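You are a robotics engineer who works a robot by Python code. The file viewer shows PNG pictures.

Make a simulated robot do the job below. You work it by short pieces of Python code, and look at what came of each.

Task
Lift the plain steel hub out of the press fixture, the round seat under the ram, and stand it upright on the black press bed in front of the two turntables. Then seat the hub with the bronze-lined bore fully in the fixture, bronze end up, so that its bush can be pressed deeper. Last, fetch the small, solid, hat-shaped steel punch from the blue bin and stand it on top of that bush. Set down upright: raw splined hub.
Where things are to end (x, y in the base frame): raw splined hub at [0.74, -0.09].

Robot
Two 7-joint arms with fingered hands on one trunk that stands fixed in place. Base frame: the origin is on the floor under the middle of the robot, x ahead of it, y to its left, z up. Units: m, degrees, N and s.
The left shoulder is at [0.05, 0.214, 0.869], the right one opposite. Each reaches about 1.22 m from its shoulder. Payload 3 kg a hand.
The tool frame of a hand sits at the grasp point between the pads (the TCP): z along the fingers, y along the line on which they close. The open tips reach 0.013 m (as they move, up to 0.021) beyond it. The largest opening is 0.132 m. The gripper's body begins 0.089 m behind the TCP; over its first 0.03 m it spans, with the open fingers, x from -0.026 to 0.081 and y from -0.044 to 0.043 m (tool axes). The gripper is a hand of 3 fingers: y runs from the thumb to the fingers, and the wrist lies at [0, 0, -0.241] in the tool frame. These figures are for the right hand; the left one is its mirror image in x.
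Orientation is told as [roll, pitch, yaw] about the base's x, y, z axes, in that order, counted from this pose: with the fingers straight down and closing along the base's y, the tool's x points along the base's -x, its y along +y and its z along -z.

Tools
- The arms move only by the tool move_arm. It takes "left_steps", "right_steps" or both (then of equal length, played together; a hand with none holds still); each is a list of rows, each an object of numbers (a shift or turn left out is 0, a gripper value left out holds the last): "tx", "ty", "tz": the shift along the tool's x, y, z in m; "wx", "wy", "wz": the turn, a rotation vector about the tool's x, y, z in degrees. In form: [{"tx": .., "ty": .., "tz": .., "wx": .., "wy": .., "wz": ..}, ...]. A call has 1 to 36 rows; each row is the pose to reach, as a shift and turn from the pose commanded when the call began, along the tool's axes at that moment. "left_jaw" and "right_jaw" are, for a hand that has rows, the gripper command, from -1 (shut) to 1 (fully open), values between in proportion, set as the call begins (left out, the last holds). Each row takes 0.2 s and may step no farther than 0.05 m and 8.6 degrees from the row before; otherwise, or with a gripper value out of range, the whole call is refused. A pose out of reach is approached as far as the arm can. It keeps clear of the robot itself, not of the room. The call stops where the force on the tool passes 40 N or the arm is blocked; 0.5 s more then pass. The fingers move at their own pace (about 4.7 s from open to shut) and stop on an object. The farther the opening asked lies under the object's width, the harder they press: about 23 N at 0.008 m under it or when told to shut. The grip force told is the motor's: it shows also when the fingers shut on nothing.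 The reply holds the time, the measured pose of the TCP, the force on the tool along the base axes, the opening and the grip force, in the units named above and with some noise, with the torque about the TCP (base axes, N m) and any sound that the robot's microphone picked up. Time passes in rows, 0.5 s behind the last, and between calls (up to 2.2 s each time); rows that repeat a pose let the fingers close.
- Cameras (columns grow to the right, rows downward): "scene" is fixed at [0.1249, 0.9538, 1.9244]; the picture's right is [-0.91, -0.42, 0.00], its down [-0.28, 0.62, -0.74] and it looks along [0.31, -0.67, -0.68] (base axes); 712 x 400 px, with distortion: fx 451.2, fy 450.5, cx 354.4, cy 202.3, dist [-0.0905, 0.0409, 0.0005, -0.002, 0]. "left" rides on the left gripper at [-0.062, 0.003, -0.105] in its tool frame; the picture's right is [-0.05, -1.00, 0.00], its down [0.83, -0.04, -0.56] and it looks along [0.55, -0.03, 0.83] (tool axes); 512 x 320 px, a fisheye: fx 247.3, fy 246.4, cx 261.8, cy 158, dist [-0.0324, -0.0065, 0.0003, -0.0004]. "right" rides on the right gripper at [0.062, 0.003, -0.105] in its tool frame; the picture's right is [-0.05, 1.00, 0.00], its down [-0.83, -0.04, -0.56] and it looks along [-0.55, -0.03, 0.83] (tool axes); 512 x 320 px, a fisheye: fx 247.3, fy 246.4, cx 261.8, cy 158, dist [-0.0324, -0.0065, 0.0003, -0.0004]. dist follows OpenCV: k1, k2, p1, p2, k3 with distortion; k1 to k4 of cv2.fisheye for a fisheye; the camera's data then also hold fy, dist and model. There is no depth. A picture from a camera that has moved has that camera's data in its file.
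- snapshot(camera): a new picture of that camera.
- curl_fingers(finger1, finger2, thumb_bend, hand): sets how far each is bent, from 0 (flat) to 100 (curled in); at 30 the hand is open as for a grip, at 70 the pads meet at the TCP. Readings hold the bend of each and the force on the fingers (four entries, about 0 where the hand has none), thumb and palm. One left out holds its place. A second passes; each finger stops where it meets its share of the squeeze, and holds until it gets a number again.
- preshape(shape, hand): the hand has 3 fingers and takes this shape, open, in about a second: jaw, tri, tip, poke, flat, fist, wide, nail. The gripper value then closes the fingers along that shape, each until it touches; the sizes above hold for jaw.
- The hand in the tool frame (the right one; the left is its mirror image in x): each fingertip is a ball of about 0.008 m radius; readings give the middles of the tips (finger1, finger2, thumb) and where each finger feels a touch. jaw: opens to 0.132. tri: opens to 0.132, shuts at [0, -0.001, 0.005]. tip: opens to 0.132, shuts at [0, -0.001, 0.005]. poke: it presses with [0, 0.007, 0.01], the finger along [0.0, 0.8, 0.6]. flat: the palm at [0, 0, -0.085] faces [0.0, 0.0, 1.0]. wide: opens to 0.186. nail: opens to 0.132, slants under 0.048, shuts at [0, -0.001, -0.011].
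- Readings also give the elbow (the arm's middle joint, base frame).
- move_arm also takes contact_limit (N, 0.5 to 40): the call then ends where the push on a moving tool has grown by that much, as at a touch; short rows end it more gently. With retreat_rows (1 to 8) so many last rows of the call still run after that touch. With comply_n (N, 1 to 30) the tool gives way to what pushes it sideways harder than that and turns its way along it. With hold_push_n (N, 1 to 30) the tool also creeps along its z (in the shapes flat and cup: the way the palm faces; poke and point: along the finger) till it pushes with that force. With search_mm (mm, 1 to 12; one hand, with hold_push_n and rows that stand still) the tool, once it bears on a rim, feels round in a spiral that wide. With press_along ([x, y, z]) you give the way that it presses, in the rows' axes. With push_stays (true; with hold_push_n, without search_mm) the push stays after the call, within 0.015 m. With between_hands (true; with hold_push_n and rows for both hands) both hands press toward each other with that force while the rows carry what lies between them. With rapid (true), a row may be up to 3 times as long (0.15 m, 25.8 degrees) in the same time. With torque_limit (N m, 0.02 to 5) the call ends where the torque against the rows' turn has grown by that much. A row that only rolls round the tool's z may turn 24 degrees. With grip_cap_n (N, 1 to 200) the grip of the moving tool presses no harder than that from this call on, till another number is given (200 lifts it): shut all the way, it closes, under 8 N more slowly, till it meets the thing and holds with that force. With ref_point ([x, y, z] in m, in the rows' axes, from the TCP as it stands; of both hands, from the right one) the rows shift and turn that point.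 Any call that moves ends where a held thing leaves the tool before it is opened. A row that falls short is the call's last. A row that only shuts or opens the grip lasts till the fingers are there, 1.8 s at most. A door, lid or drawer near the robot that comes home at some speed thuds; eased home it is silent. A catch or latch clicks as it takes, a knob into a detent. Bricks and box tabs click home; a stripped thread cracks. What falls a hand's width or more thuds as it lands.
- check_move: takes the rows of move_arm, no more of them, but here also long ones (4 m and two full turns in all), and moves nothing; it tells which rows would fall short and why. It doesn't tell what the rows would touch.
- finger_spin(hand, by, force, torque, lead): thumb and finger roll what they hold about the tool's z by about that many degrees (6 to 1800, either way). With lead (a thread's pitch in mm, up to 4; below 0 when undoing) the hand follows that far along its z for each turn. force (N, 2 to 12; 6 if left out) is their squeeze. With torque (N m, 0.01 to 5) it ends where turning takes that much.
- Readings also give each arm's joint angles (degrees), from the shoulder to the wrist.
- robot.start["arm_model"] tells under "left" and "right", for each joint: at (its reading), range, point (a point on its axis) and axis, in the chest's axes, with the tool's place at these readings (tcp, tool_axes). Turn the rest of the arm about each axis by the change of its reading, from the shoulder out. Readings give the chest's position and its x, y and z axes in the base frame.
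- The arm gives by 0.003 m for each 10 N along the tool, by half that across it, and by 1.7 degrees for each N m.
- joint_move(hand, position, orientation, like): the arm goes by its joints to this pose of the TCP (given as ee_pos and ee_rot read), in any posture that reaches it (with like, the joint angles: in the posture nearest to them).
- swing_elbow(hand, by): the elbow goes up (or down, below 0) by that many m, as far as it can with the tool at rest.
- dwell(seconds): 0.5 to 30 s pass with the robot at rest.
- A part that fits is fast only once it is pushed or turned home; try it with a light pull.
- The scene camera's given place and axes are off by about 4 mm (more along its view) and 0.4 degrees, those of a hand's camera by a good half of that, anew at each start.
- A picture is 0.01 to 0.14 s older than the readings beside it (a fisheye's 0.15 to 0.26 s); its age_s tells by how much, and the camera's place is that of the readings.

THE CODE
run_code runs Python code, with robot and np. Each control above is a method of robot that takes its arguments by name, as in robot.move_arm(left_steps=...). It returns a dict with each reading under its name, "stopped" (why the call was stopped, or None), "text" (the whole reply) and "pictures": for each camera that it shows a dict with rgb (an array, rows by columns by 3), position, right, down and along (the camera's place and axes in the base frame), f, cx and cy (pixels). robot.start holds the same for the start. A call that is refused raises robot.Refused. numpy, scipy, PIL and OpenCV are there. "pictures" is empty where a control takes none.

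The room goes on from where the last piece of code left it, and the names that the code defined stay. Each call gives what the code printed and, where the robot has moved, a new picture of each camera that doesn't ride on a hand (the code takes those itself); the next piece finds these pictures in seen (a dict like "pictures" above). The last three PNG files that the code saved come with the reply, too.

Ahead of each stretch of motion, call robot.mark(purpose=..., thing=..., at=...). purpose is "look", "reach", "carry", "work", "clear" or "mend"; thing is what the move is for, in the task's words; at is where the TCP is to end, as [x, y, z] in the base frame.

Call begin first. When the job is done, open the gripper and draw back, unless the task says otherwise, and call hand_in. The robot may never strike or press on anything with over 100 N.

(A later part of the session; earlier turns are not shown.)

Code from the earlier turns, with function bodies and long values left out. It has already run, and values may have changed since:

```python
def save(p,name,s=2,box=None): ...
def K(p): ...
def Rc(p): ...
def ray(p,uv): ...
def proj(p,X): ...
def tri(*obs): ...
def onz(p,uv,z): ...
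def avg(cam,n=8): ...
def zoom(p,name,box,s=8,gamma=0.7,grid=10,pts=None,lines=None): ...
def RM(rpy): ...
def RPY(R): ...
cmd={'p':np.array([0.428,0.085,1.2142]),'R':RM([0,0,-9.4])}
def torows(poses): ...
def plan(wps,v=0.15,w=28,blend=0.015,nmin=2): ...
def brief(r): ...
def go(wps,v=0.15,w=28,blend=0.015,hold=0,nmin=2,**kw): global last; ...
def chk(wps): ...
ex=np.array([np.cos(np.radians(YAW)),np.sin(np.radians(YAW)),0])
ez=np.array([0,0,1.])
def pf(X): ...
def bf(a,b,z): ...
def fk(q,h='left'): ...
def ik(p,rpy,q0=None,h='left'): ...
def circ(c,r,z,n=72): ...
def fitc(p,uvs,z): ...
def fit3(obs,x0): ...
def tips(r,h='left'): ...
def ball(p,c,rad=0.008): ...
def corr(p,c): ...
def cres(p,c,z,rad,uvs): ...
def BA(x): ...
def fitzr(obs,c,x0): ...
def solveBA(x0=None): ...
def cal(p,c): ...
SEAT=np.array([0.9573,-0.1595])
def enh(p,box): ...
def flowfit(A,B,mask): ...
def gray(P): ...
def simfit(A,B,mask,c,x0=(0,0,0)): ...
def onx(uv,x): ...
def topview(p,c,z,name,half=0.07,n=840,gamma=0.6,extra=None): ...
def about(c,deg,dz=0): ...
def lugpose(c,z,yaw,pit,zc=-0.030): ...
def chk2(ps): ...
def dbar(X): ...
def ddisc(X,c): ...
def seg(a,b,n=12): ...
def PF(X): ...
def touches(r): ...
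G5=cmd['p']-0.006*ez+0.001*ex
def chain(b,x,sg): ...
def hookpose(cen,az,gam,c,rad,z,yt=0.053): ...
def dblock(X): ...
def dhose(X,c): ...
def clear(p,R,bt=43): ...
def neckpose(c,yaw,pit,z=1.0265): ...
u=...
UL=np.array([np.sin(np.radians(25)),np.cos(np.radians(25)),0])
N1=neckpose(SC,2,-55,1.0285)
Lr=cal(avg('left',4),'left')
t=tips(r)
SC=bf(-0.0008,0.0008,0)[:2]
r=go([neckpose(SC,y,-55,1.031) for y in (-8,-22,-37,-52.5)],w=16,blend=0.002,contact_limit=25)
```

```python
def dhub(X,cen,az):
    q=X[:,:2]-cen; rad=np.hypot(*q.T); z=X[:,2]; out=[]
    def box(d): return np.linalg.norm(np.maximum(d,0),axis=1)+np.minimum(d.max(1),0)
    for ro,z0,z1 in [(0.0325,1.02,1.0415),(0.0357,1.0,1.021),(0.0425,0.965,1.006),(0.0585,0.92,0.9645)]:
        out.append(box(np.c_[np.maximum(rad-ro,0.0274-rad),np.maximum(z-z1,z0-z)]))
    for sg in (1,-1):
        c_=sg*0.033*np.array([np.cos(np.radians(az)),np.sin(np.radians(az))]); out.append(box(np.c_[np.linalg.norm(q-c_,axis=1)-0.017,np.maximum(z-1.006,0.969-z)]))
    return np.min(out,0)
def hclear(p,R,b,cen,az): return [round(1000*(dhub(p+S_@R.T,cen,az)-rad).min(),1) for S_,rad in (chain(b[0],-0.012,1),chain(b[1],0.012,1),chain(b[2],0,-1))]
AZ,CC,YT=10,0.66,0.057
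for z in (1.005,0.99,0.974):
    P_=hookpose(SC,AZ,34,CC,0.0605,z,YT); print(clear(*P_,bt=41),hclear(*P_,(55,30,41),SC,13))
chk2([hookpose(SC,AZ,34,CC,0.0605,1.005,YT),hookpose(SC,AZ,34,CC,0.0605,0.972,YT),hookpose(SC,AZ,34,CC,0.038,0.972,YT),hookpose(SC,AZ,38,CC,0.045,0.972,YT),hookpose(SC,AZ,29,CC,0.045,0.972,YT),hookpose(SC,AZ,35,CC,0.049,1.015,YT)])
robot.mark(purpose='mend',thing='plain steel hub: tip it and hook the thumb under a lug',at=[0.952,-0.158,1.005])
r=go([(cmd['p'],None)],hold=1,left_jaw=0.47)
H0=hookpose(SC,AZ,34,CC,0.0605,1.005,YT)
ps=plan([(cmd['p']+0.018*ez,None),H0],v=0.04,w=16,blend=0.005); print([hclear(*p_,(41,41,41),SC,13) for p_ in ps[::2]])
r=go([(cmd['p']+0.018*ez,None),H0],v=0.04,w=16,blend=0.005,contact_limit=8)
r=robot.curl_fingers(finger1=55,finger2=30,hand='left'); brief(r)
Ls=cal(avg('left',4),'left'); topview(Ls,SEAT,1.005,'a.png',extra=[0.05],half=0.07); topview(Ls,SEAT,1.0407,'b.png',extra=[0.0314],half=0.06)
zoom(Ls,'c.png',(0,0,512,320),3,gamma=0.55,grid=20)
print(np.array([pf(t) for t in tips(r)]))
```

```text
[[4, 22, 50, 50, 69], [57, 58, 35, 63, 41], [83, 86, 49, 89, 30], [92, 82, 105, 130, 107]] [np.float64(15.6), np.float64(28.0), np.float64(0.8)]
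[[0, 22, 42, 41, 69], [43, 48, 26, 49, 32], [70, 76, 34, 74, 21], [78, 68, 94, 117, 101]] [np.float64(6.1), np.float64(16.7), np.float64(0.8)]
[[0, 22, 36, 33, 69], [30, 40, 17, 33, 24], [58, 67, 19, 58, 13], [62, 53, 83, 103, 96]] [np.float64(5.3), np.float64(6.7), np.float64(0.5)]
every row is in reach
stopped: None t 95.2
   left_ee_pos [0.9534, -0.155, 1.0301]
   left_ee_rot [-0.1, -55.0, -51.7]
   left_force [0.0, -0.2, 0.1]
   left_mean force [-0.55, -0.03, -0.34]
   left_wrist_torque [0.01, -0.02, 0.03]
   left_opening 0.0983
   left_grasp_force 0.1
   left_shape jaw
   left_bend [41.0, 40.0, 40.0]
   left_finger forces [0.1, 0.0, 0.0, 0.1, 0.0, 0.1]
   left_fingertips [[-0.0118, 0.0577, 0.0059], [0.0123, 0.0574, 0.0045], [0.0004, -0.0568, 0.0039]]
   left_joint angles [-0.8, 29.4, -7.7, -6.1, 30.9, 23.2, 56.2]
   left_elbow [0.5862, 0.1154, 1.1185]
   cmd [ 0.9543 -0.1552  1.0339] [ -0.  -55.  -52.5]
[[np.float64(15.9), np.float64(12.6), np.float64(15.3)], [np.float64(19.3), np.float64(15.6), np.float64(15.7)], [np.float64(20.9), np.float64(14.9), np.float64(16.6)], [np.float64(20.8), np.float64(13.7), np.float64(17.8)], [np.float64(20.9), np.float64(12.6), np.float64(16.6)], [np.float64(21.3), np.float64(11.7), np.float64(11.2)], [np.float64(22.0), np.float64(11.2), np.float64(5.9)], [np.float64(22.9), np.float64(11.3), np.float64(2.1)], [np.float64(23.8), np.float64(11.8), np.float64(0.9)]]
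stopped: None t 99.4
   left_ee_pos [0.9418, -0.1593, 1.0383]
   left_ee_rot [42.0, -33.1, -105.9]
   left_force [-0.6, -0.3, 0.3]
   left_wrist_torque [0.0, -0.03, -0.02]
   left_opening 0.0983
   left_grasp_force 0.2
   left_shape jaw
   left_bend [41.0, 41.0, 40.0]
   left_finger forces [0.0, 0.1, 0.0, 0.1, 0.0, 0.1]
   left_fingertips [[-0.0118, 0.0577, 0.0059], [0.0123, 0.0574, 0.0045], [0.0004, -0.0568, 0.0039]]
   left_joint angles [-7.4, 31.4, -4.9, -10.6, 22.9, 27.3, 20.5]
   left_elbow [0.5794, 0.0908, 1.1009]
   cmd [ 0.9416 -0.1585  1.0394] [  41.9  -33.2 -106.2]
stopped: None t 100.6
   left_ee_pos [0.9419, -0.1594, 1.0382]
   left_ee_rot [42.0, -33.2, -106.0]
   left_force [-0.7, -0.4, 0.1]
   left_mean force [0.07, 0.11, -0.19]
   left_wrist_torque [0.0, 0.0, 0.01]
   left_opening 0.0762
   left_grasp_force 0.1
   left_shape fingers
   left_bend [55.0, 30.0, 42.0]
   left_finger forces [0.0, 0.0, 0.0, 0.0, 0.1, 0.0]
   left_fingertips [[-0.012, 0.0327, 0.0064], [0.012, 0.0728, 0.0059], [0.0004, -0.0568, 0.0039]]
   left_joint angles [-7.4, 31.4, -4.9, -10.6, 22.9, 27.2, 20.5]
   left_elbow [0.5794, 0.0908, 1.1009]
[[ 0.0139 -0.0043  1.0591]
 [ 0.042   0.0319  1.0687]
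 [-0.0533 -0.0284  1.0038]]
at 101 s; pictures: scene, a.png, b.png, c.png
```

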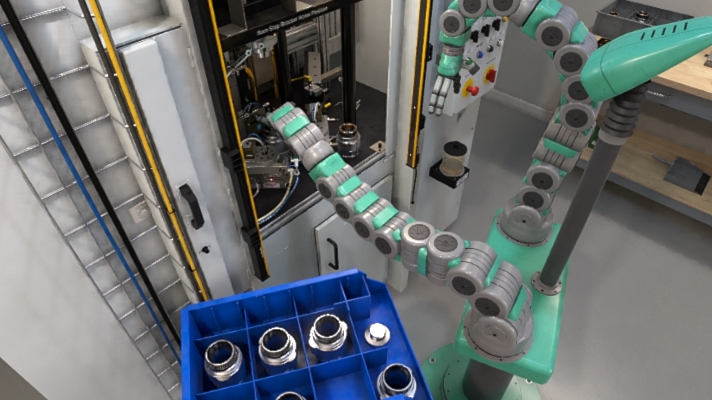

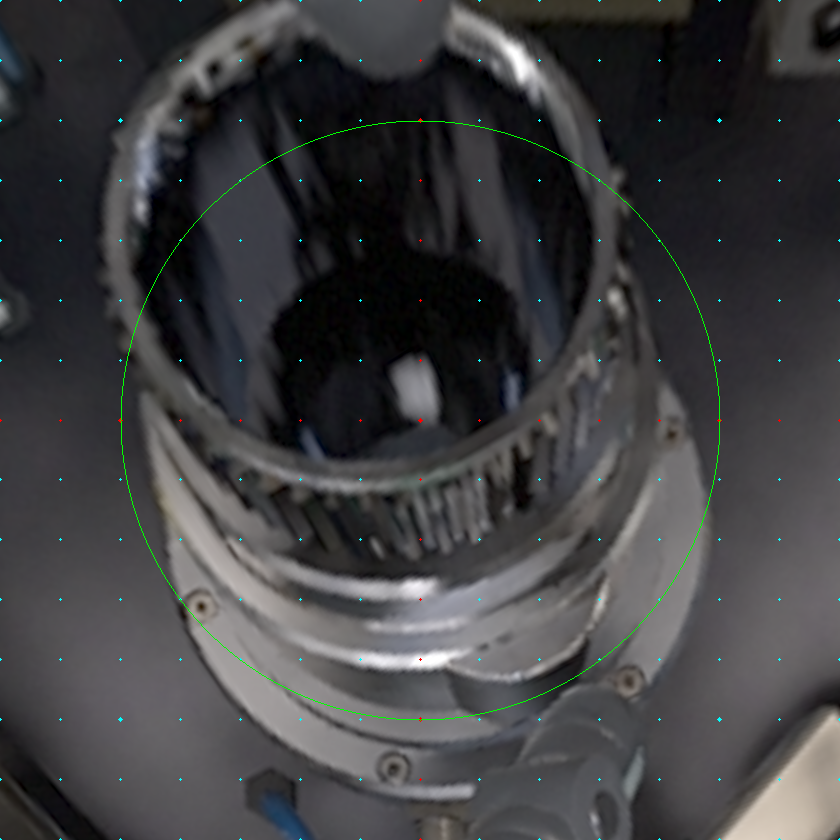

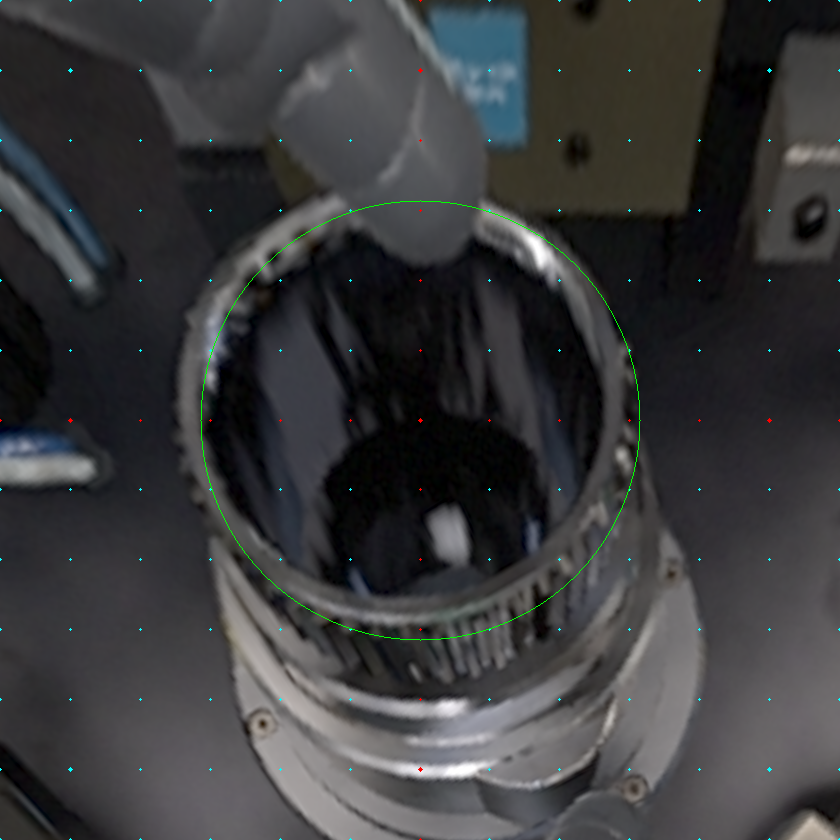

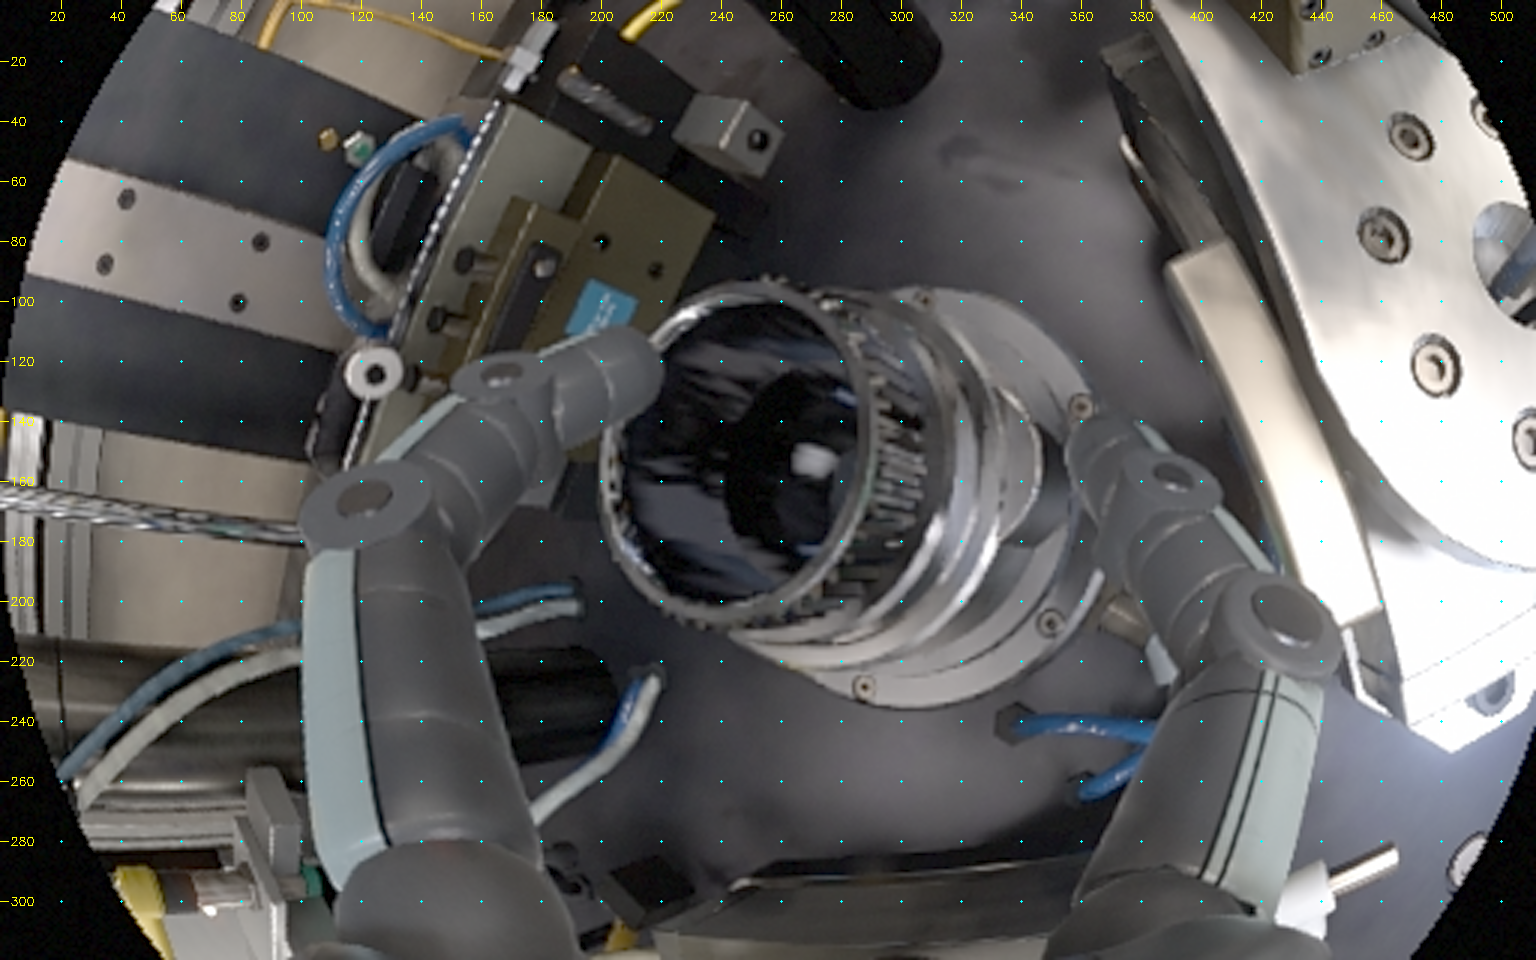

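```python
zoom(Ls,'a.png',(300,120,380,220),10,gamma=0.6,grid=5)
X=onz(Ls,(332.5,180),1.005); zs=np.arange(0.955,1.0,0.005); print(pf(X),np.c_[zs,proj(Ls,[[X[0],X[1],z] for z in zs])].round(3))
SC=bf(0.0005,0.0015,0)[:2]
HV=np.array([np.cos(np.radians(AZ)),np.sin(np.radians(AZ)),0]); TV=np.cross(HV,ez)
def hf(X): X=np.array(X)-np.r_[SC,0]; return np.array([X@HV,X@TV,X[2]]).round(4).tolist()
def show(r):
    print('tips',[hf(t) for t in tips(r)]); print('touch',[None if t is None else hf(np.array(r['left_ee_pos'])+RM(r['left_ee_rot'])@np.array(t)) for t in r.get('left_touch',[])])
r=go([hookpose(SC,AZ,34,CC,0.0605,0.9745,YT)],v=0.02,contact_limit=10); show(r)
Lt=cal(avg('left',4),'left'); zoom(Lt,'c.png',(100,40,460,280),4,gamma=0.55,grid=20); topview(Lt,SEAT,1.0407,'b.png',extra=[0.0314],half=0.06)
```

```text
[-0.0411 -0.0042  1.005 ] [[  0.955 349.911 182.652]
 [  0.96  348.575 182.457]
 [  0.965 347.167 182.251]
 [  0.97  345.682 182.033]
 [  0.975 344.113 181.803]
 [  0.98  342.454 181.559]
 [  0.985 340.696 181.3  ]
 [  0.99  338.831 181.024]
 [  0.995 336.849 180.731]
 [  1.    334.739 180.418]]
stopped: None t 102.9
   left_ee_pos [0.9442, -0.1582, 1.0078]
   left_ee_rot [42.1, -33.2, -106.1]
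   left_force [0.5, -0.5, -0.6]
   left_wrist_torque [0.01, 0.01, -0.01]
   left_opening 0.0762
   left_grasp_force 0.0
   left_shape fingers
   left_bend [55.0, 30.0, 42.0]
   left_finger forces [0.0, 0.1, 0.0, 0.0, 0.0, 0.0]
   left_fingertips [[-0.012, 0.0327, 0.0064], [0.0114, 0.0742, 0.006], [0.0004, -0.0568, 0.0039]]
   left_joint angles [-7.4, 33.1, -5.1, -12.1, 21.9, 27.6, 20.5]
   left_elbow [0.5857, 0.0873, 1.07]
   cmd [ 0.9431 -0.1582  1.0089] [  41.9  -33.2 -106.2]
tips [[0.0115, 0.0107, 1.0287], [0.0543, -0.0073, 1.0395], [-0.059, -0.0, 0.9733]]
touch []
at 103 s; pictures: scene, a.png, c.png, b.png
```

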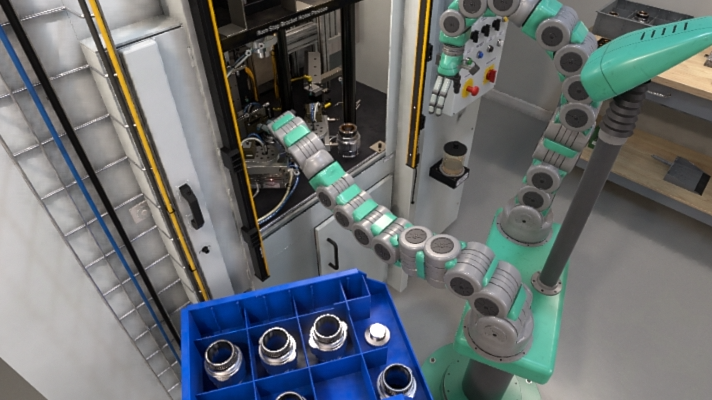

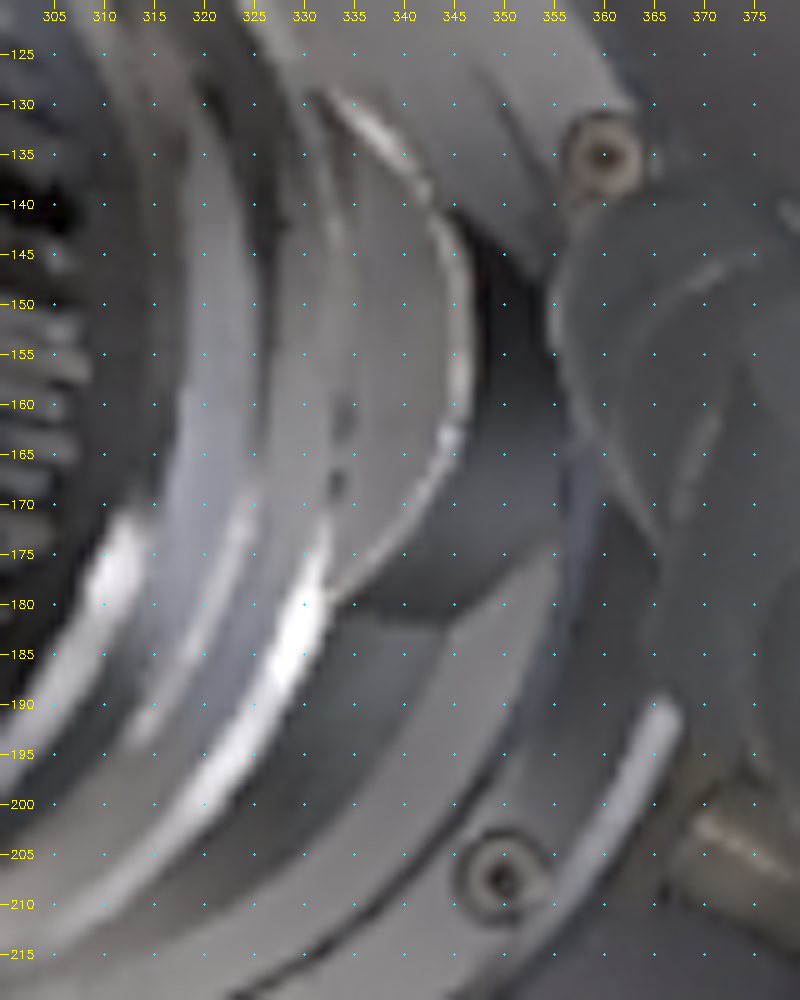

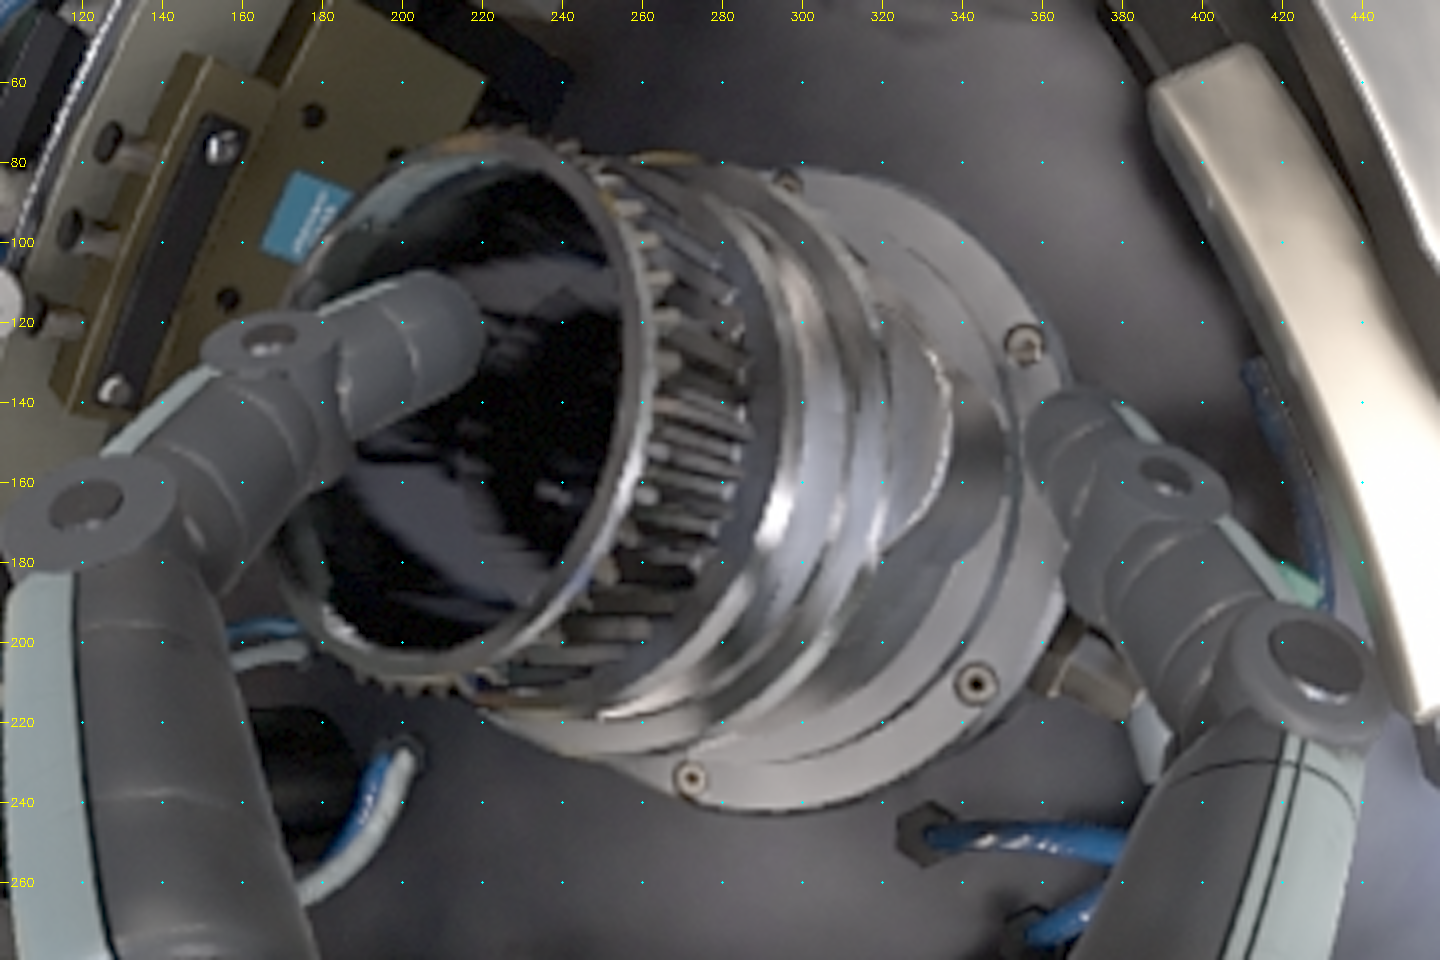

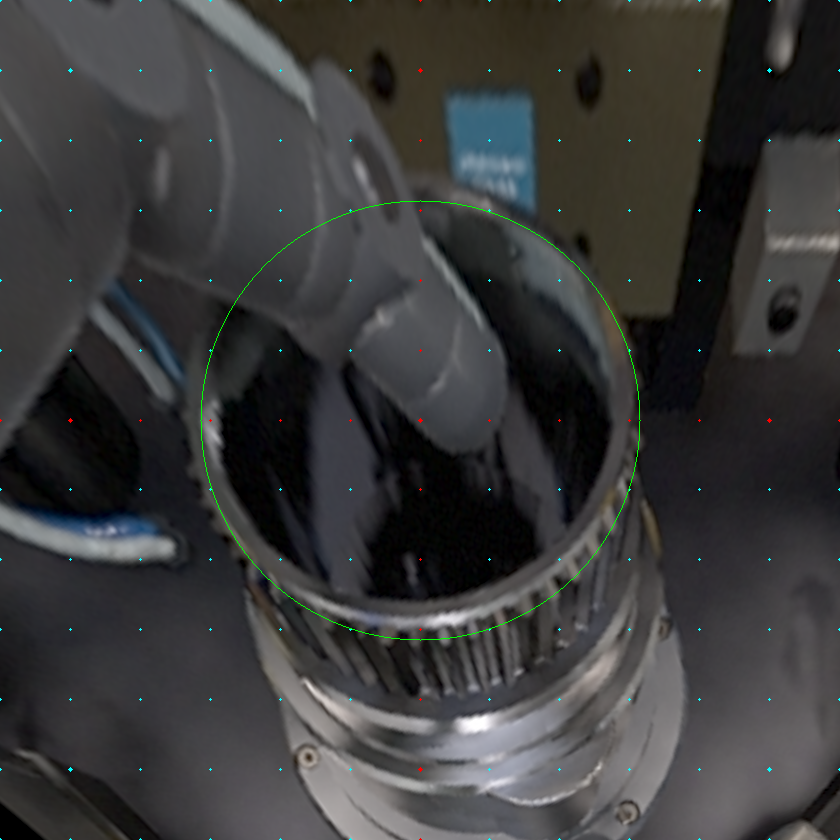

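```python
r=robot.curl_fingers(finger1=43,hand='left')
r=go([(cmd['p']+0.004*HV-0.001*ez,None)],v=0.01,hold=2,contact_limit=20); show(r)
Lu=cal(avg('left',3),'left'); zoom(Lu,'c.png',(100,40,460,280),4,gamma=0.55,grid=20); topview(Lu,SEAT,1.0407,'b.png',extra=[0.0314],half=0.06)
```

```text
stopped: None t 105.4
   left_ee_pos [0.9446, -0.1592, 1.0092]
   left_ee_rot [42.4, -33.1, -106.3]
   left_force [-11.8, 1.2, -0.7]
   left_mean force [-11.16, 1.73, 0.04]
   left_wrist_torque [-0.03, -0.25, -0.03]
   left_opening 0.0864
   left_grasp_force 6.0
   left_shape fingers
   left_bend [49.0, 30.0, 40.0]
   left_finger forces [11.3, 0.0, 0.1, 0.0, 0.4, 0.0]
   left_fingertips [[-0.0122, 0.0428, 0.0067], [0.0114, 0.0742, 0.006], [0.0003, -0.058, 0.0045]]
   left_touch [[-0.0095, 0.0482, 0.0106], None, [0.0051, -0.0641, 0.0131]]
   left_joint angles [-7.3, 33.2, -5.2, -12.2, 22.1, 27.5, 20.2]
   left_elbow [0.5859, 0.0865, 1.0681]
   cmd [ 0.947  -0.1575  1.0079] [  41.9  -33.2 -106.2]
tips [[0.02, 0.012, 1.0359], [0.0544, -0.0062, 1.0412], [-0.0594, 0.0015, 0.9735]]
touch [[0.0272, 0.0126, 1.0351], None, [-0.059, 0.0036, 0.9621]]
at 105 s; pictures: scene, c.png, b.png
```

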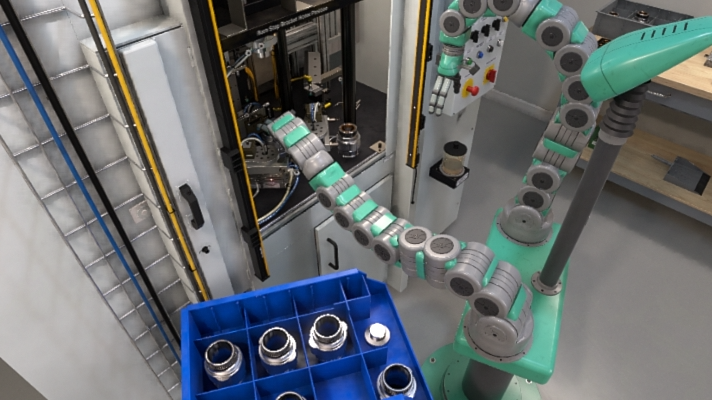

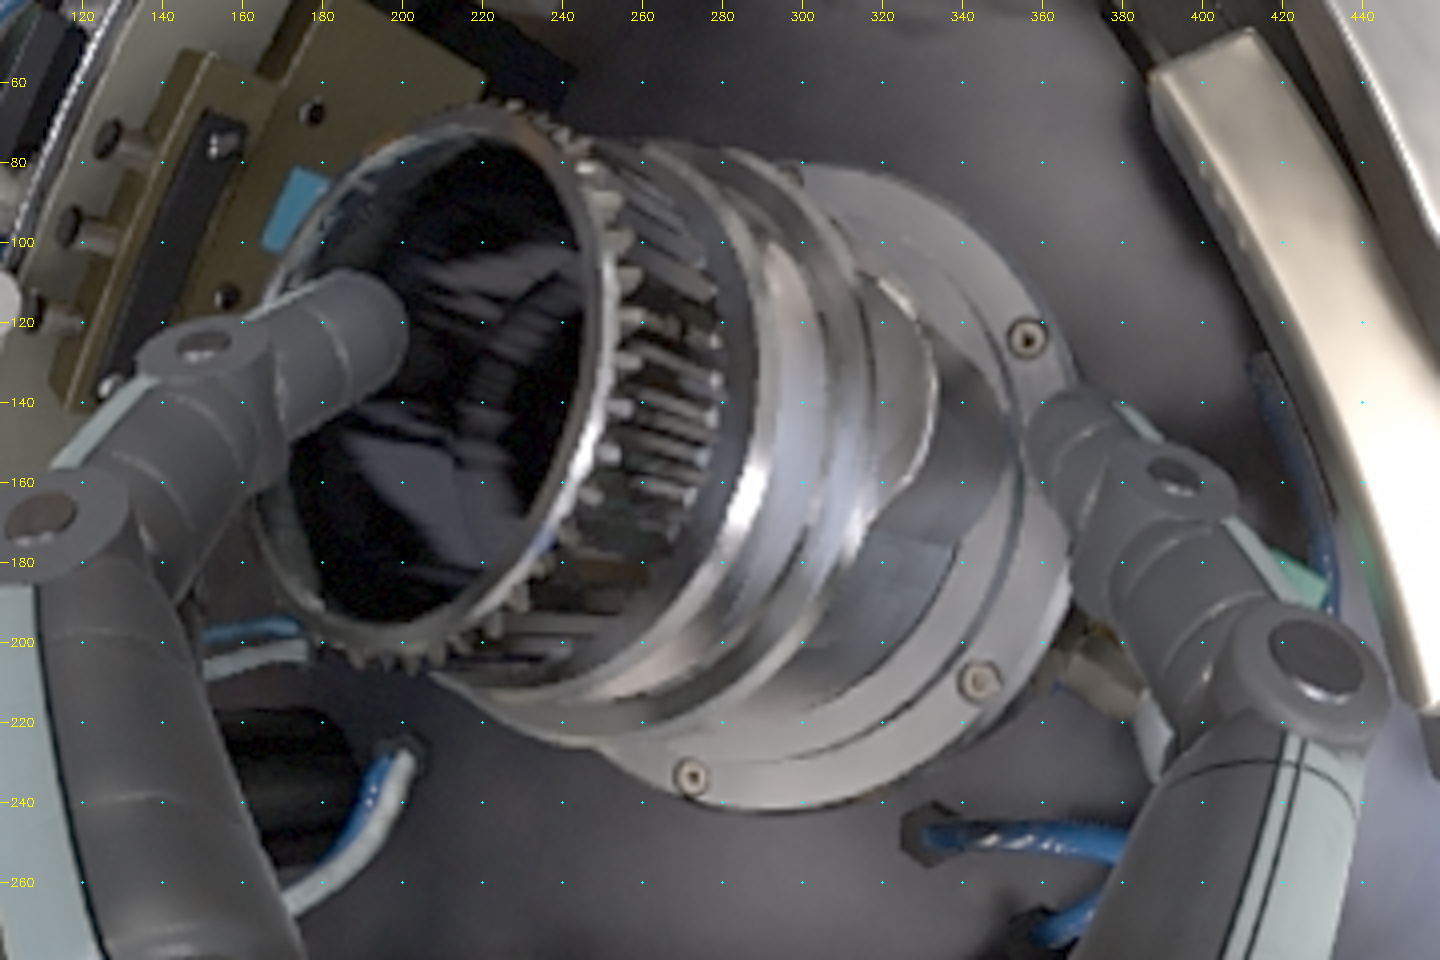

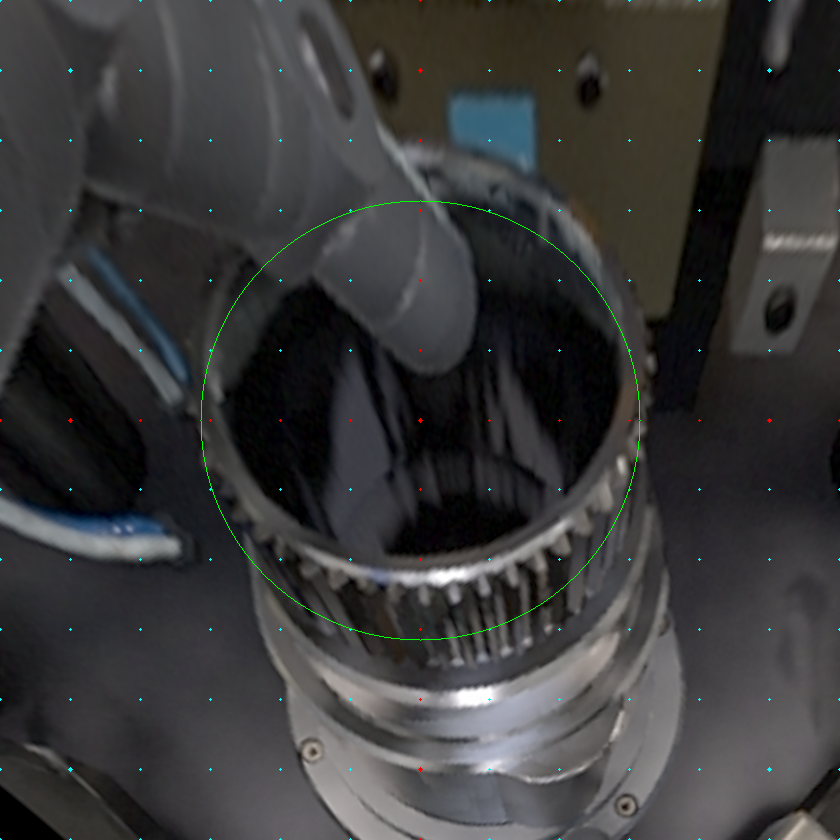

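```python
r=go([(cmd['p']+0.013*HV-0.003*ez-0.001*TV,None)],v=0.01,hold=2,contact_limit=25); show(r)
Lv=cal(avg('left',3),'left'); zoom(Lv,'c.png',(100,40,460,280),4,gamma=0.55,grid=20); topview(Lv,SEAT,1.0407,'b.png',extra=[0.0314],half=0.06)
```

```text
stopped: None t 108.0
   left_ee_pos [0.9522, -0.1592, 1.0094]
   left_ee_rot [41.6, -34.1, -106.2]
   left_force [-20.0, -2.5, 11.7]
   left_mean force [-22.05, -2.55, 11.74]
   left_wrist_torque [-0.29, 0.48, 0.05]
   left_opening 0.0902
   left_grasp_force 12.3
   left_shape fingers
   left_bend [51.0, 30.0, 39.0]
   left_finger forces [12.6, 0.1, 0.1, 0.0, 12.9, 0.0]
   left_fingertips [[-0.0124, 0.0405, 0.0027], [0.0114, 0.0742, 0.006], [0.0003, -0.0643, 0.0036]]
   left_touch [[-0.0068, 0.047, 0.0066], None, [0.0045, -0.0701, 0.0107]]
   left_joint angles [-6.8, 31.4, -4.9, -9.2, 24.5, 25.6, 18.0]
   left_elbow [0.5877, 0.0931, 1.0913]
   cmd [ 0.9597 -0.1543  1.0049] [  41.9  -33.2 -106.2]
tips [[0.0243, 0.0108, 1.0369], [0.0625, -0.0048, 1.0401], [-0.0582, 0.0023, 0.9717]]
touch [[0.0334, 0.0092, 1.035], None, [-0.0586, 0.004, 0.9617]]
at 108 s; pictures: scene, c.png, b.png
```

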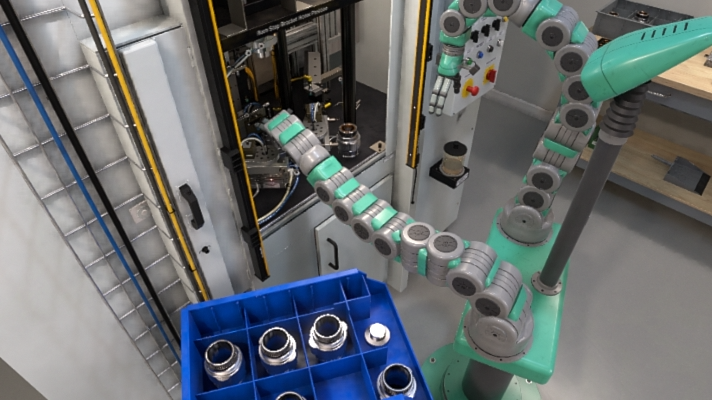

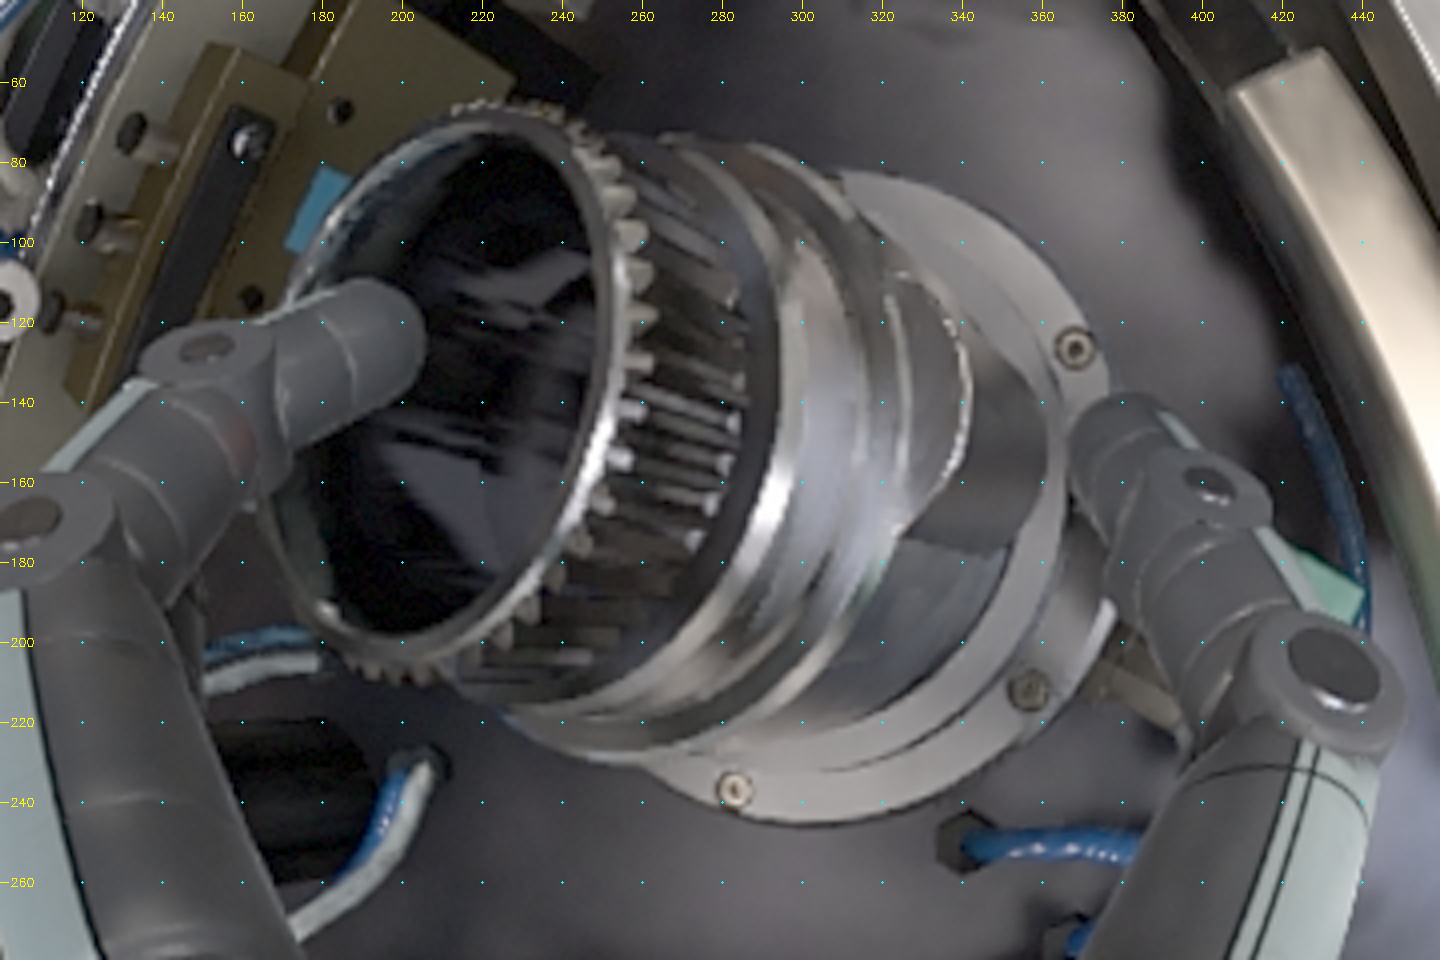

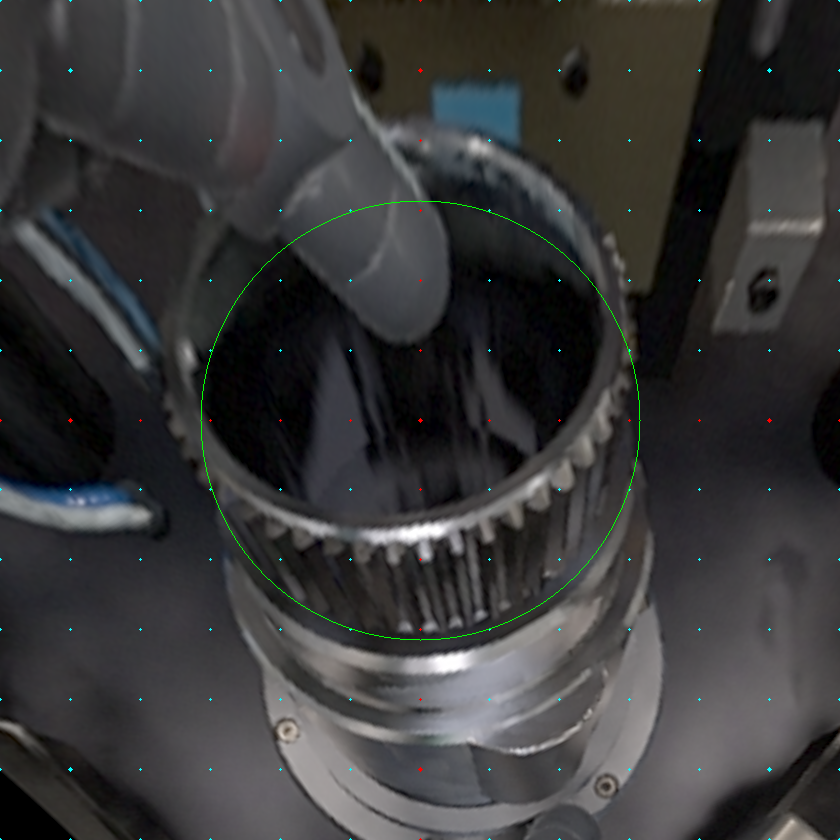

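```python
r=go([(cmd['p']+0.0022*ez+0.001*HV,None)],v=0.01,hold=2,contact_limit=25); show(r)
Lv=cal(avg('left',3),'left'); zoom(Lv,'c.png',(100,40,460,280),4,gamma=0.55,grid=20)
```

```text
stopped: None t 109.7
   left_ee_pos [0.9546, -0.1579, 1.0097]
   left_ee_rot [41.0, -34.0, -105.8]
   left_force [-19.2, -2.2, 10.0]
   left_mean force [-19.28, -2.84, 9.73]
   left_wrist_torque [-0.28, 0.52, 0.04]
   left_opening 0.0899
   left_grasp_force 10.5
   left_shape fingers
   left_bend [52.0, 30.0, 39.0]
   left_finger forces [10.2, 0.0, 0.1, 0.0, 11.8, 0.0]
   left_fingertips [[-0.0123, 0.0382, -0.0003], [0.0114, 0.0742, 0.006], [-0.0001, -0.0647, 0.0032]]
   left_touch [[-0.0066, 0.0449, 0.0056], None, [0.0052, -0.0721, 0.0107]]
   left_joint angles [-7.0, 30.5, -4.6, -7.8, 25.4, 24.9, 16.9]
   left_elbow [0.5861, 0.0957, 1.1041]
   cmd [ 0.9606 -0.1541  1.0071] [  41.9  -33.2 -106.2]
tips [[0.024, 0.008, 1.0375], [0.0653, -0.0056, 1.0399], [-0.0566, 0.0014, 0.9726]]
touch [[0.034, 0.0076, 1.0343], None, [-0.0578, 0.0024, 0.9609]]
at 110 s; pictures: scene, c.png
```

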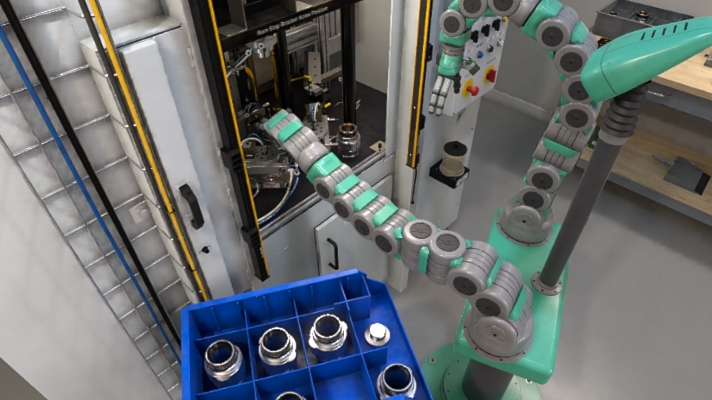

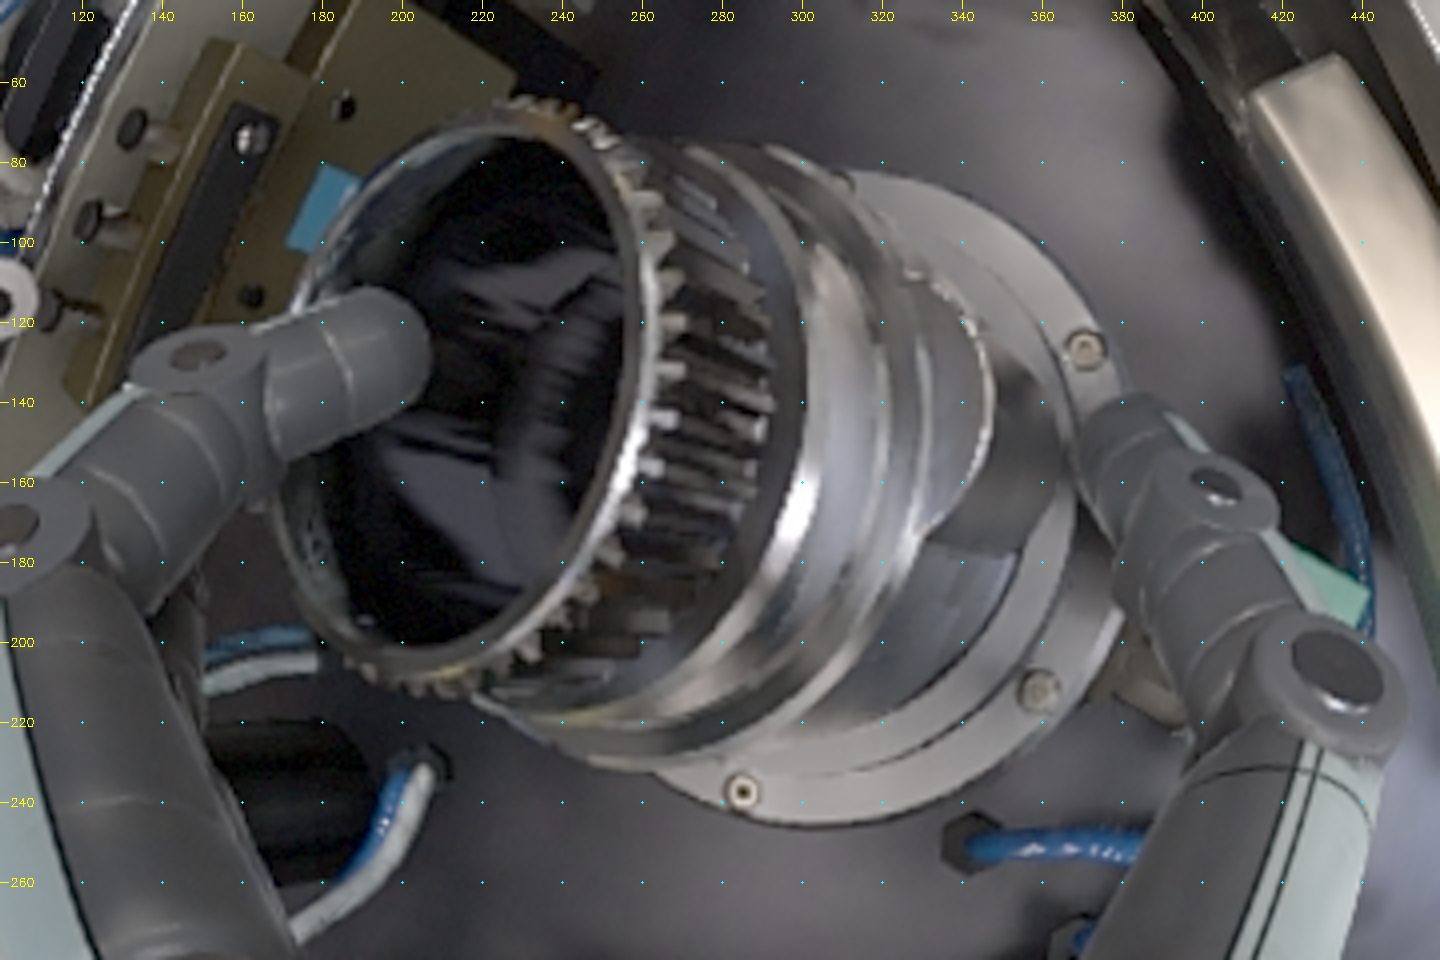

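```python
r=go([(cmd['p']+0.003*ez,None)],v=0.015,contact_limit=25); show(r)
Lv=cal(avg('left',3),'left'); zoom(Lv,'c.png',(100,40,460,280),4,gamma=0.55,grid=20)
```

```text
stopped: None t 110.8
   left_ee_pos [0.9543, -0.1594, 1.012]
   left_ee_rot [41.2, -33.9, -105.9]
   left_force [-15.9, -0.9, 3.4]
   left_wrist_torque [-0.14, 0.39, -0.03]
   left_opening 0.0865
   left_grasp_force 8.7
   left_shape fingers
   left_bend [54.0, 30.0, 40.0]
   left_finger forces [9.8, 0.0, 0.0, 0.0, 8.5, 0.1]
   left_fingertips [[-0.0123, 0.0361, -0.0005], [0.0114, 0.0742, 0.006], [-0.0001, -0.0647, 0.0032]]
   left_touch [[-0.0076, 0.0423, 0.0036], None, [0.0056, -0.0705, 0.0101]]
   left_joint angles [-7.1, 30.3, -4.6, -7.4, 25.4, 24.6, 16.5]
   left_elbow [0.5868, 0.0948, 1.1071]
   cmd [ 0.9606 -0.1541  1.0101] [  41.9  -33.2 -106.2]
tips [[0.0215, 0.0092, 1.0389], [0.0646, -0.0042, 1.0425], [-0.057, 0.0028, 0.9747]]
touch [[0.03, 0.0085, 1.0371], None, [-0.057, 0.0031, 0.964]]
at 111 s; pictures: scene, c.png
```

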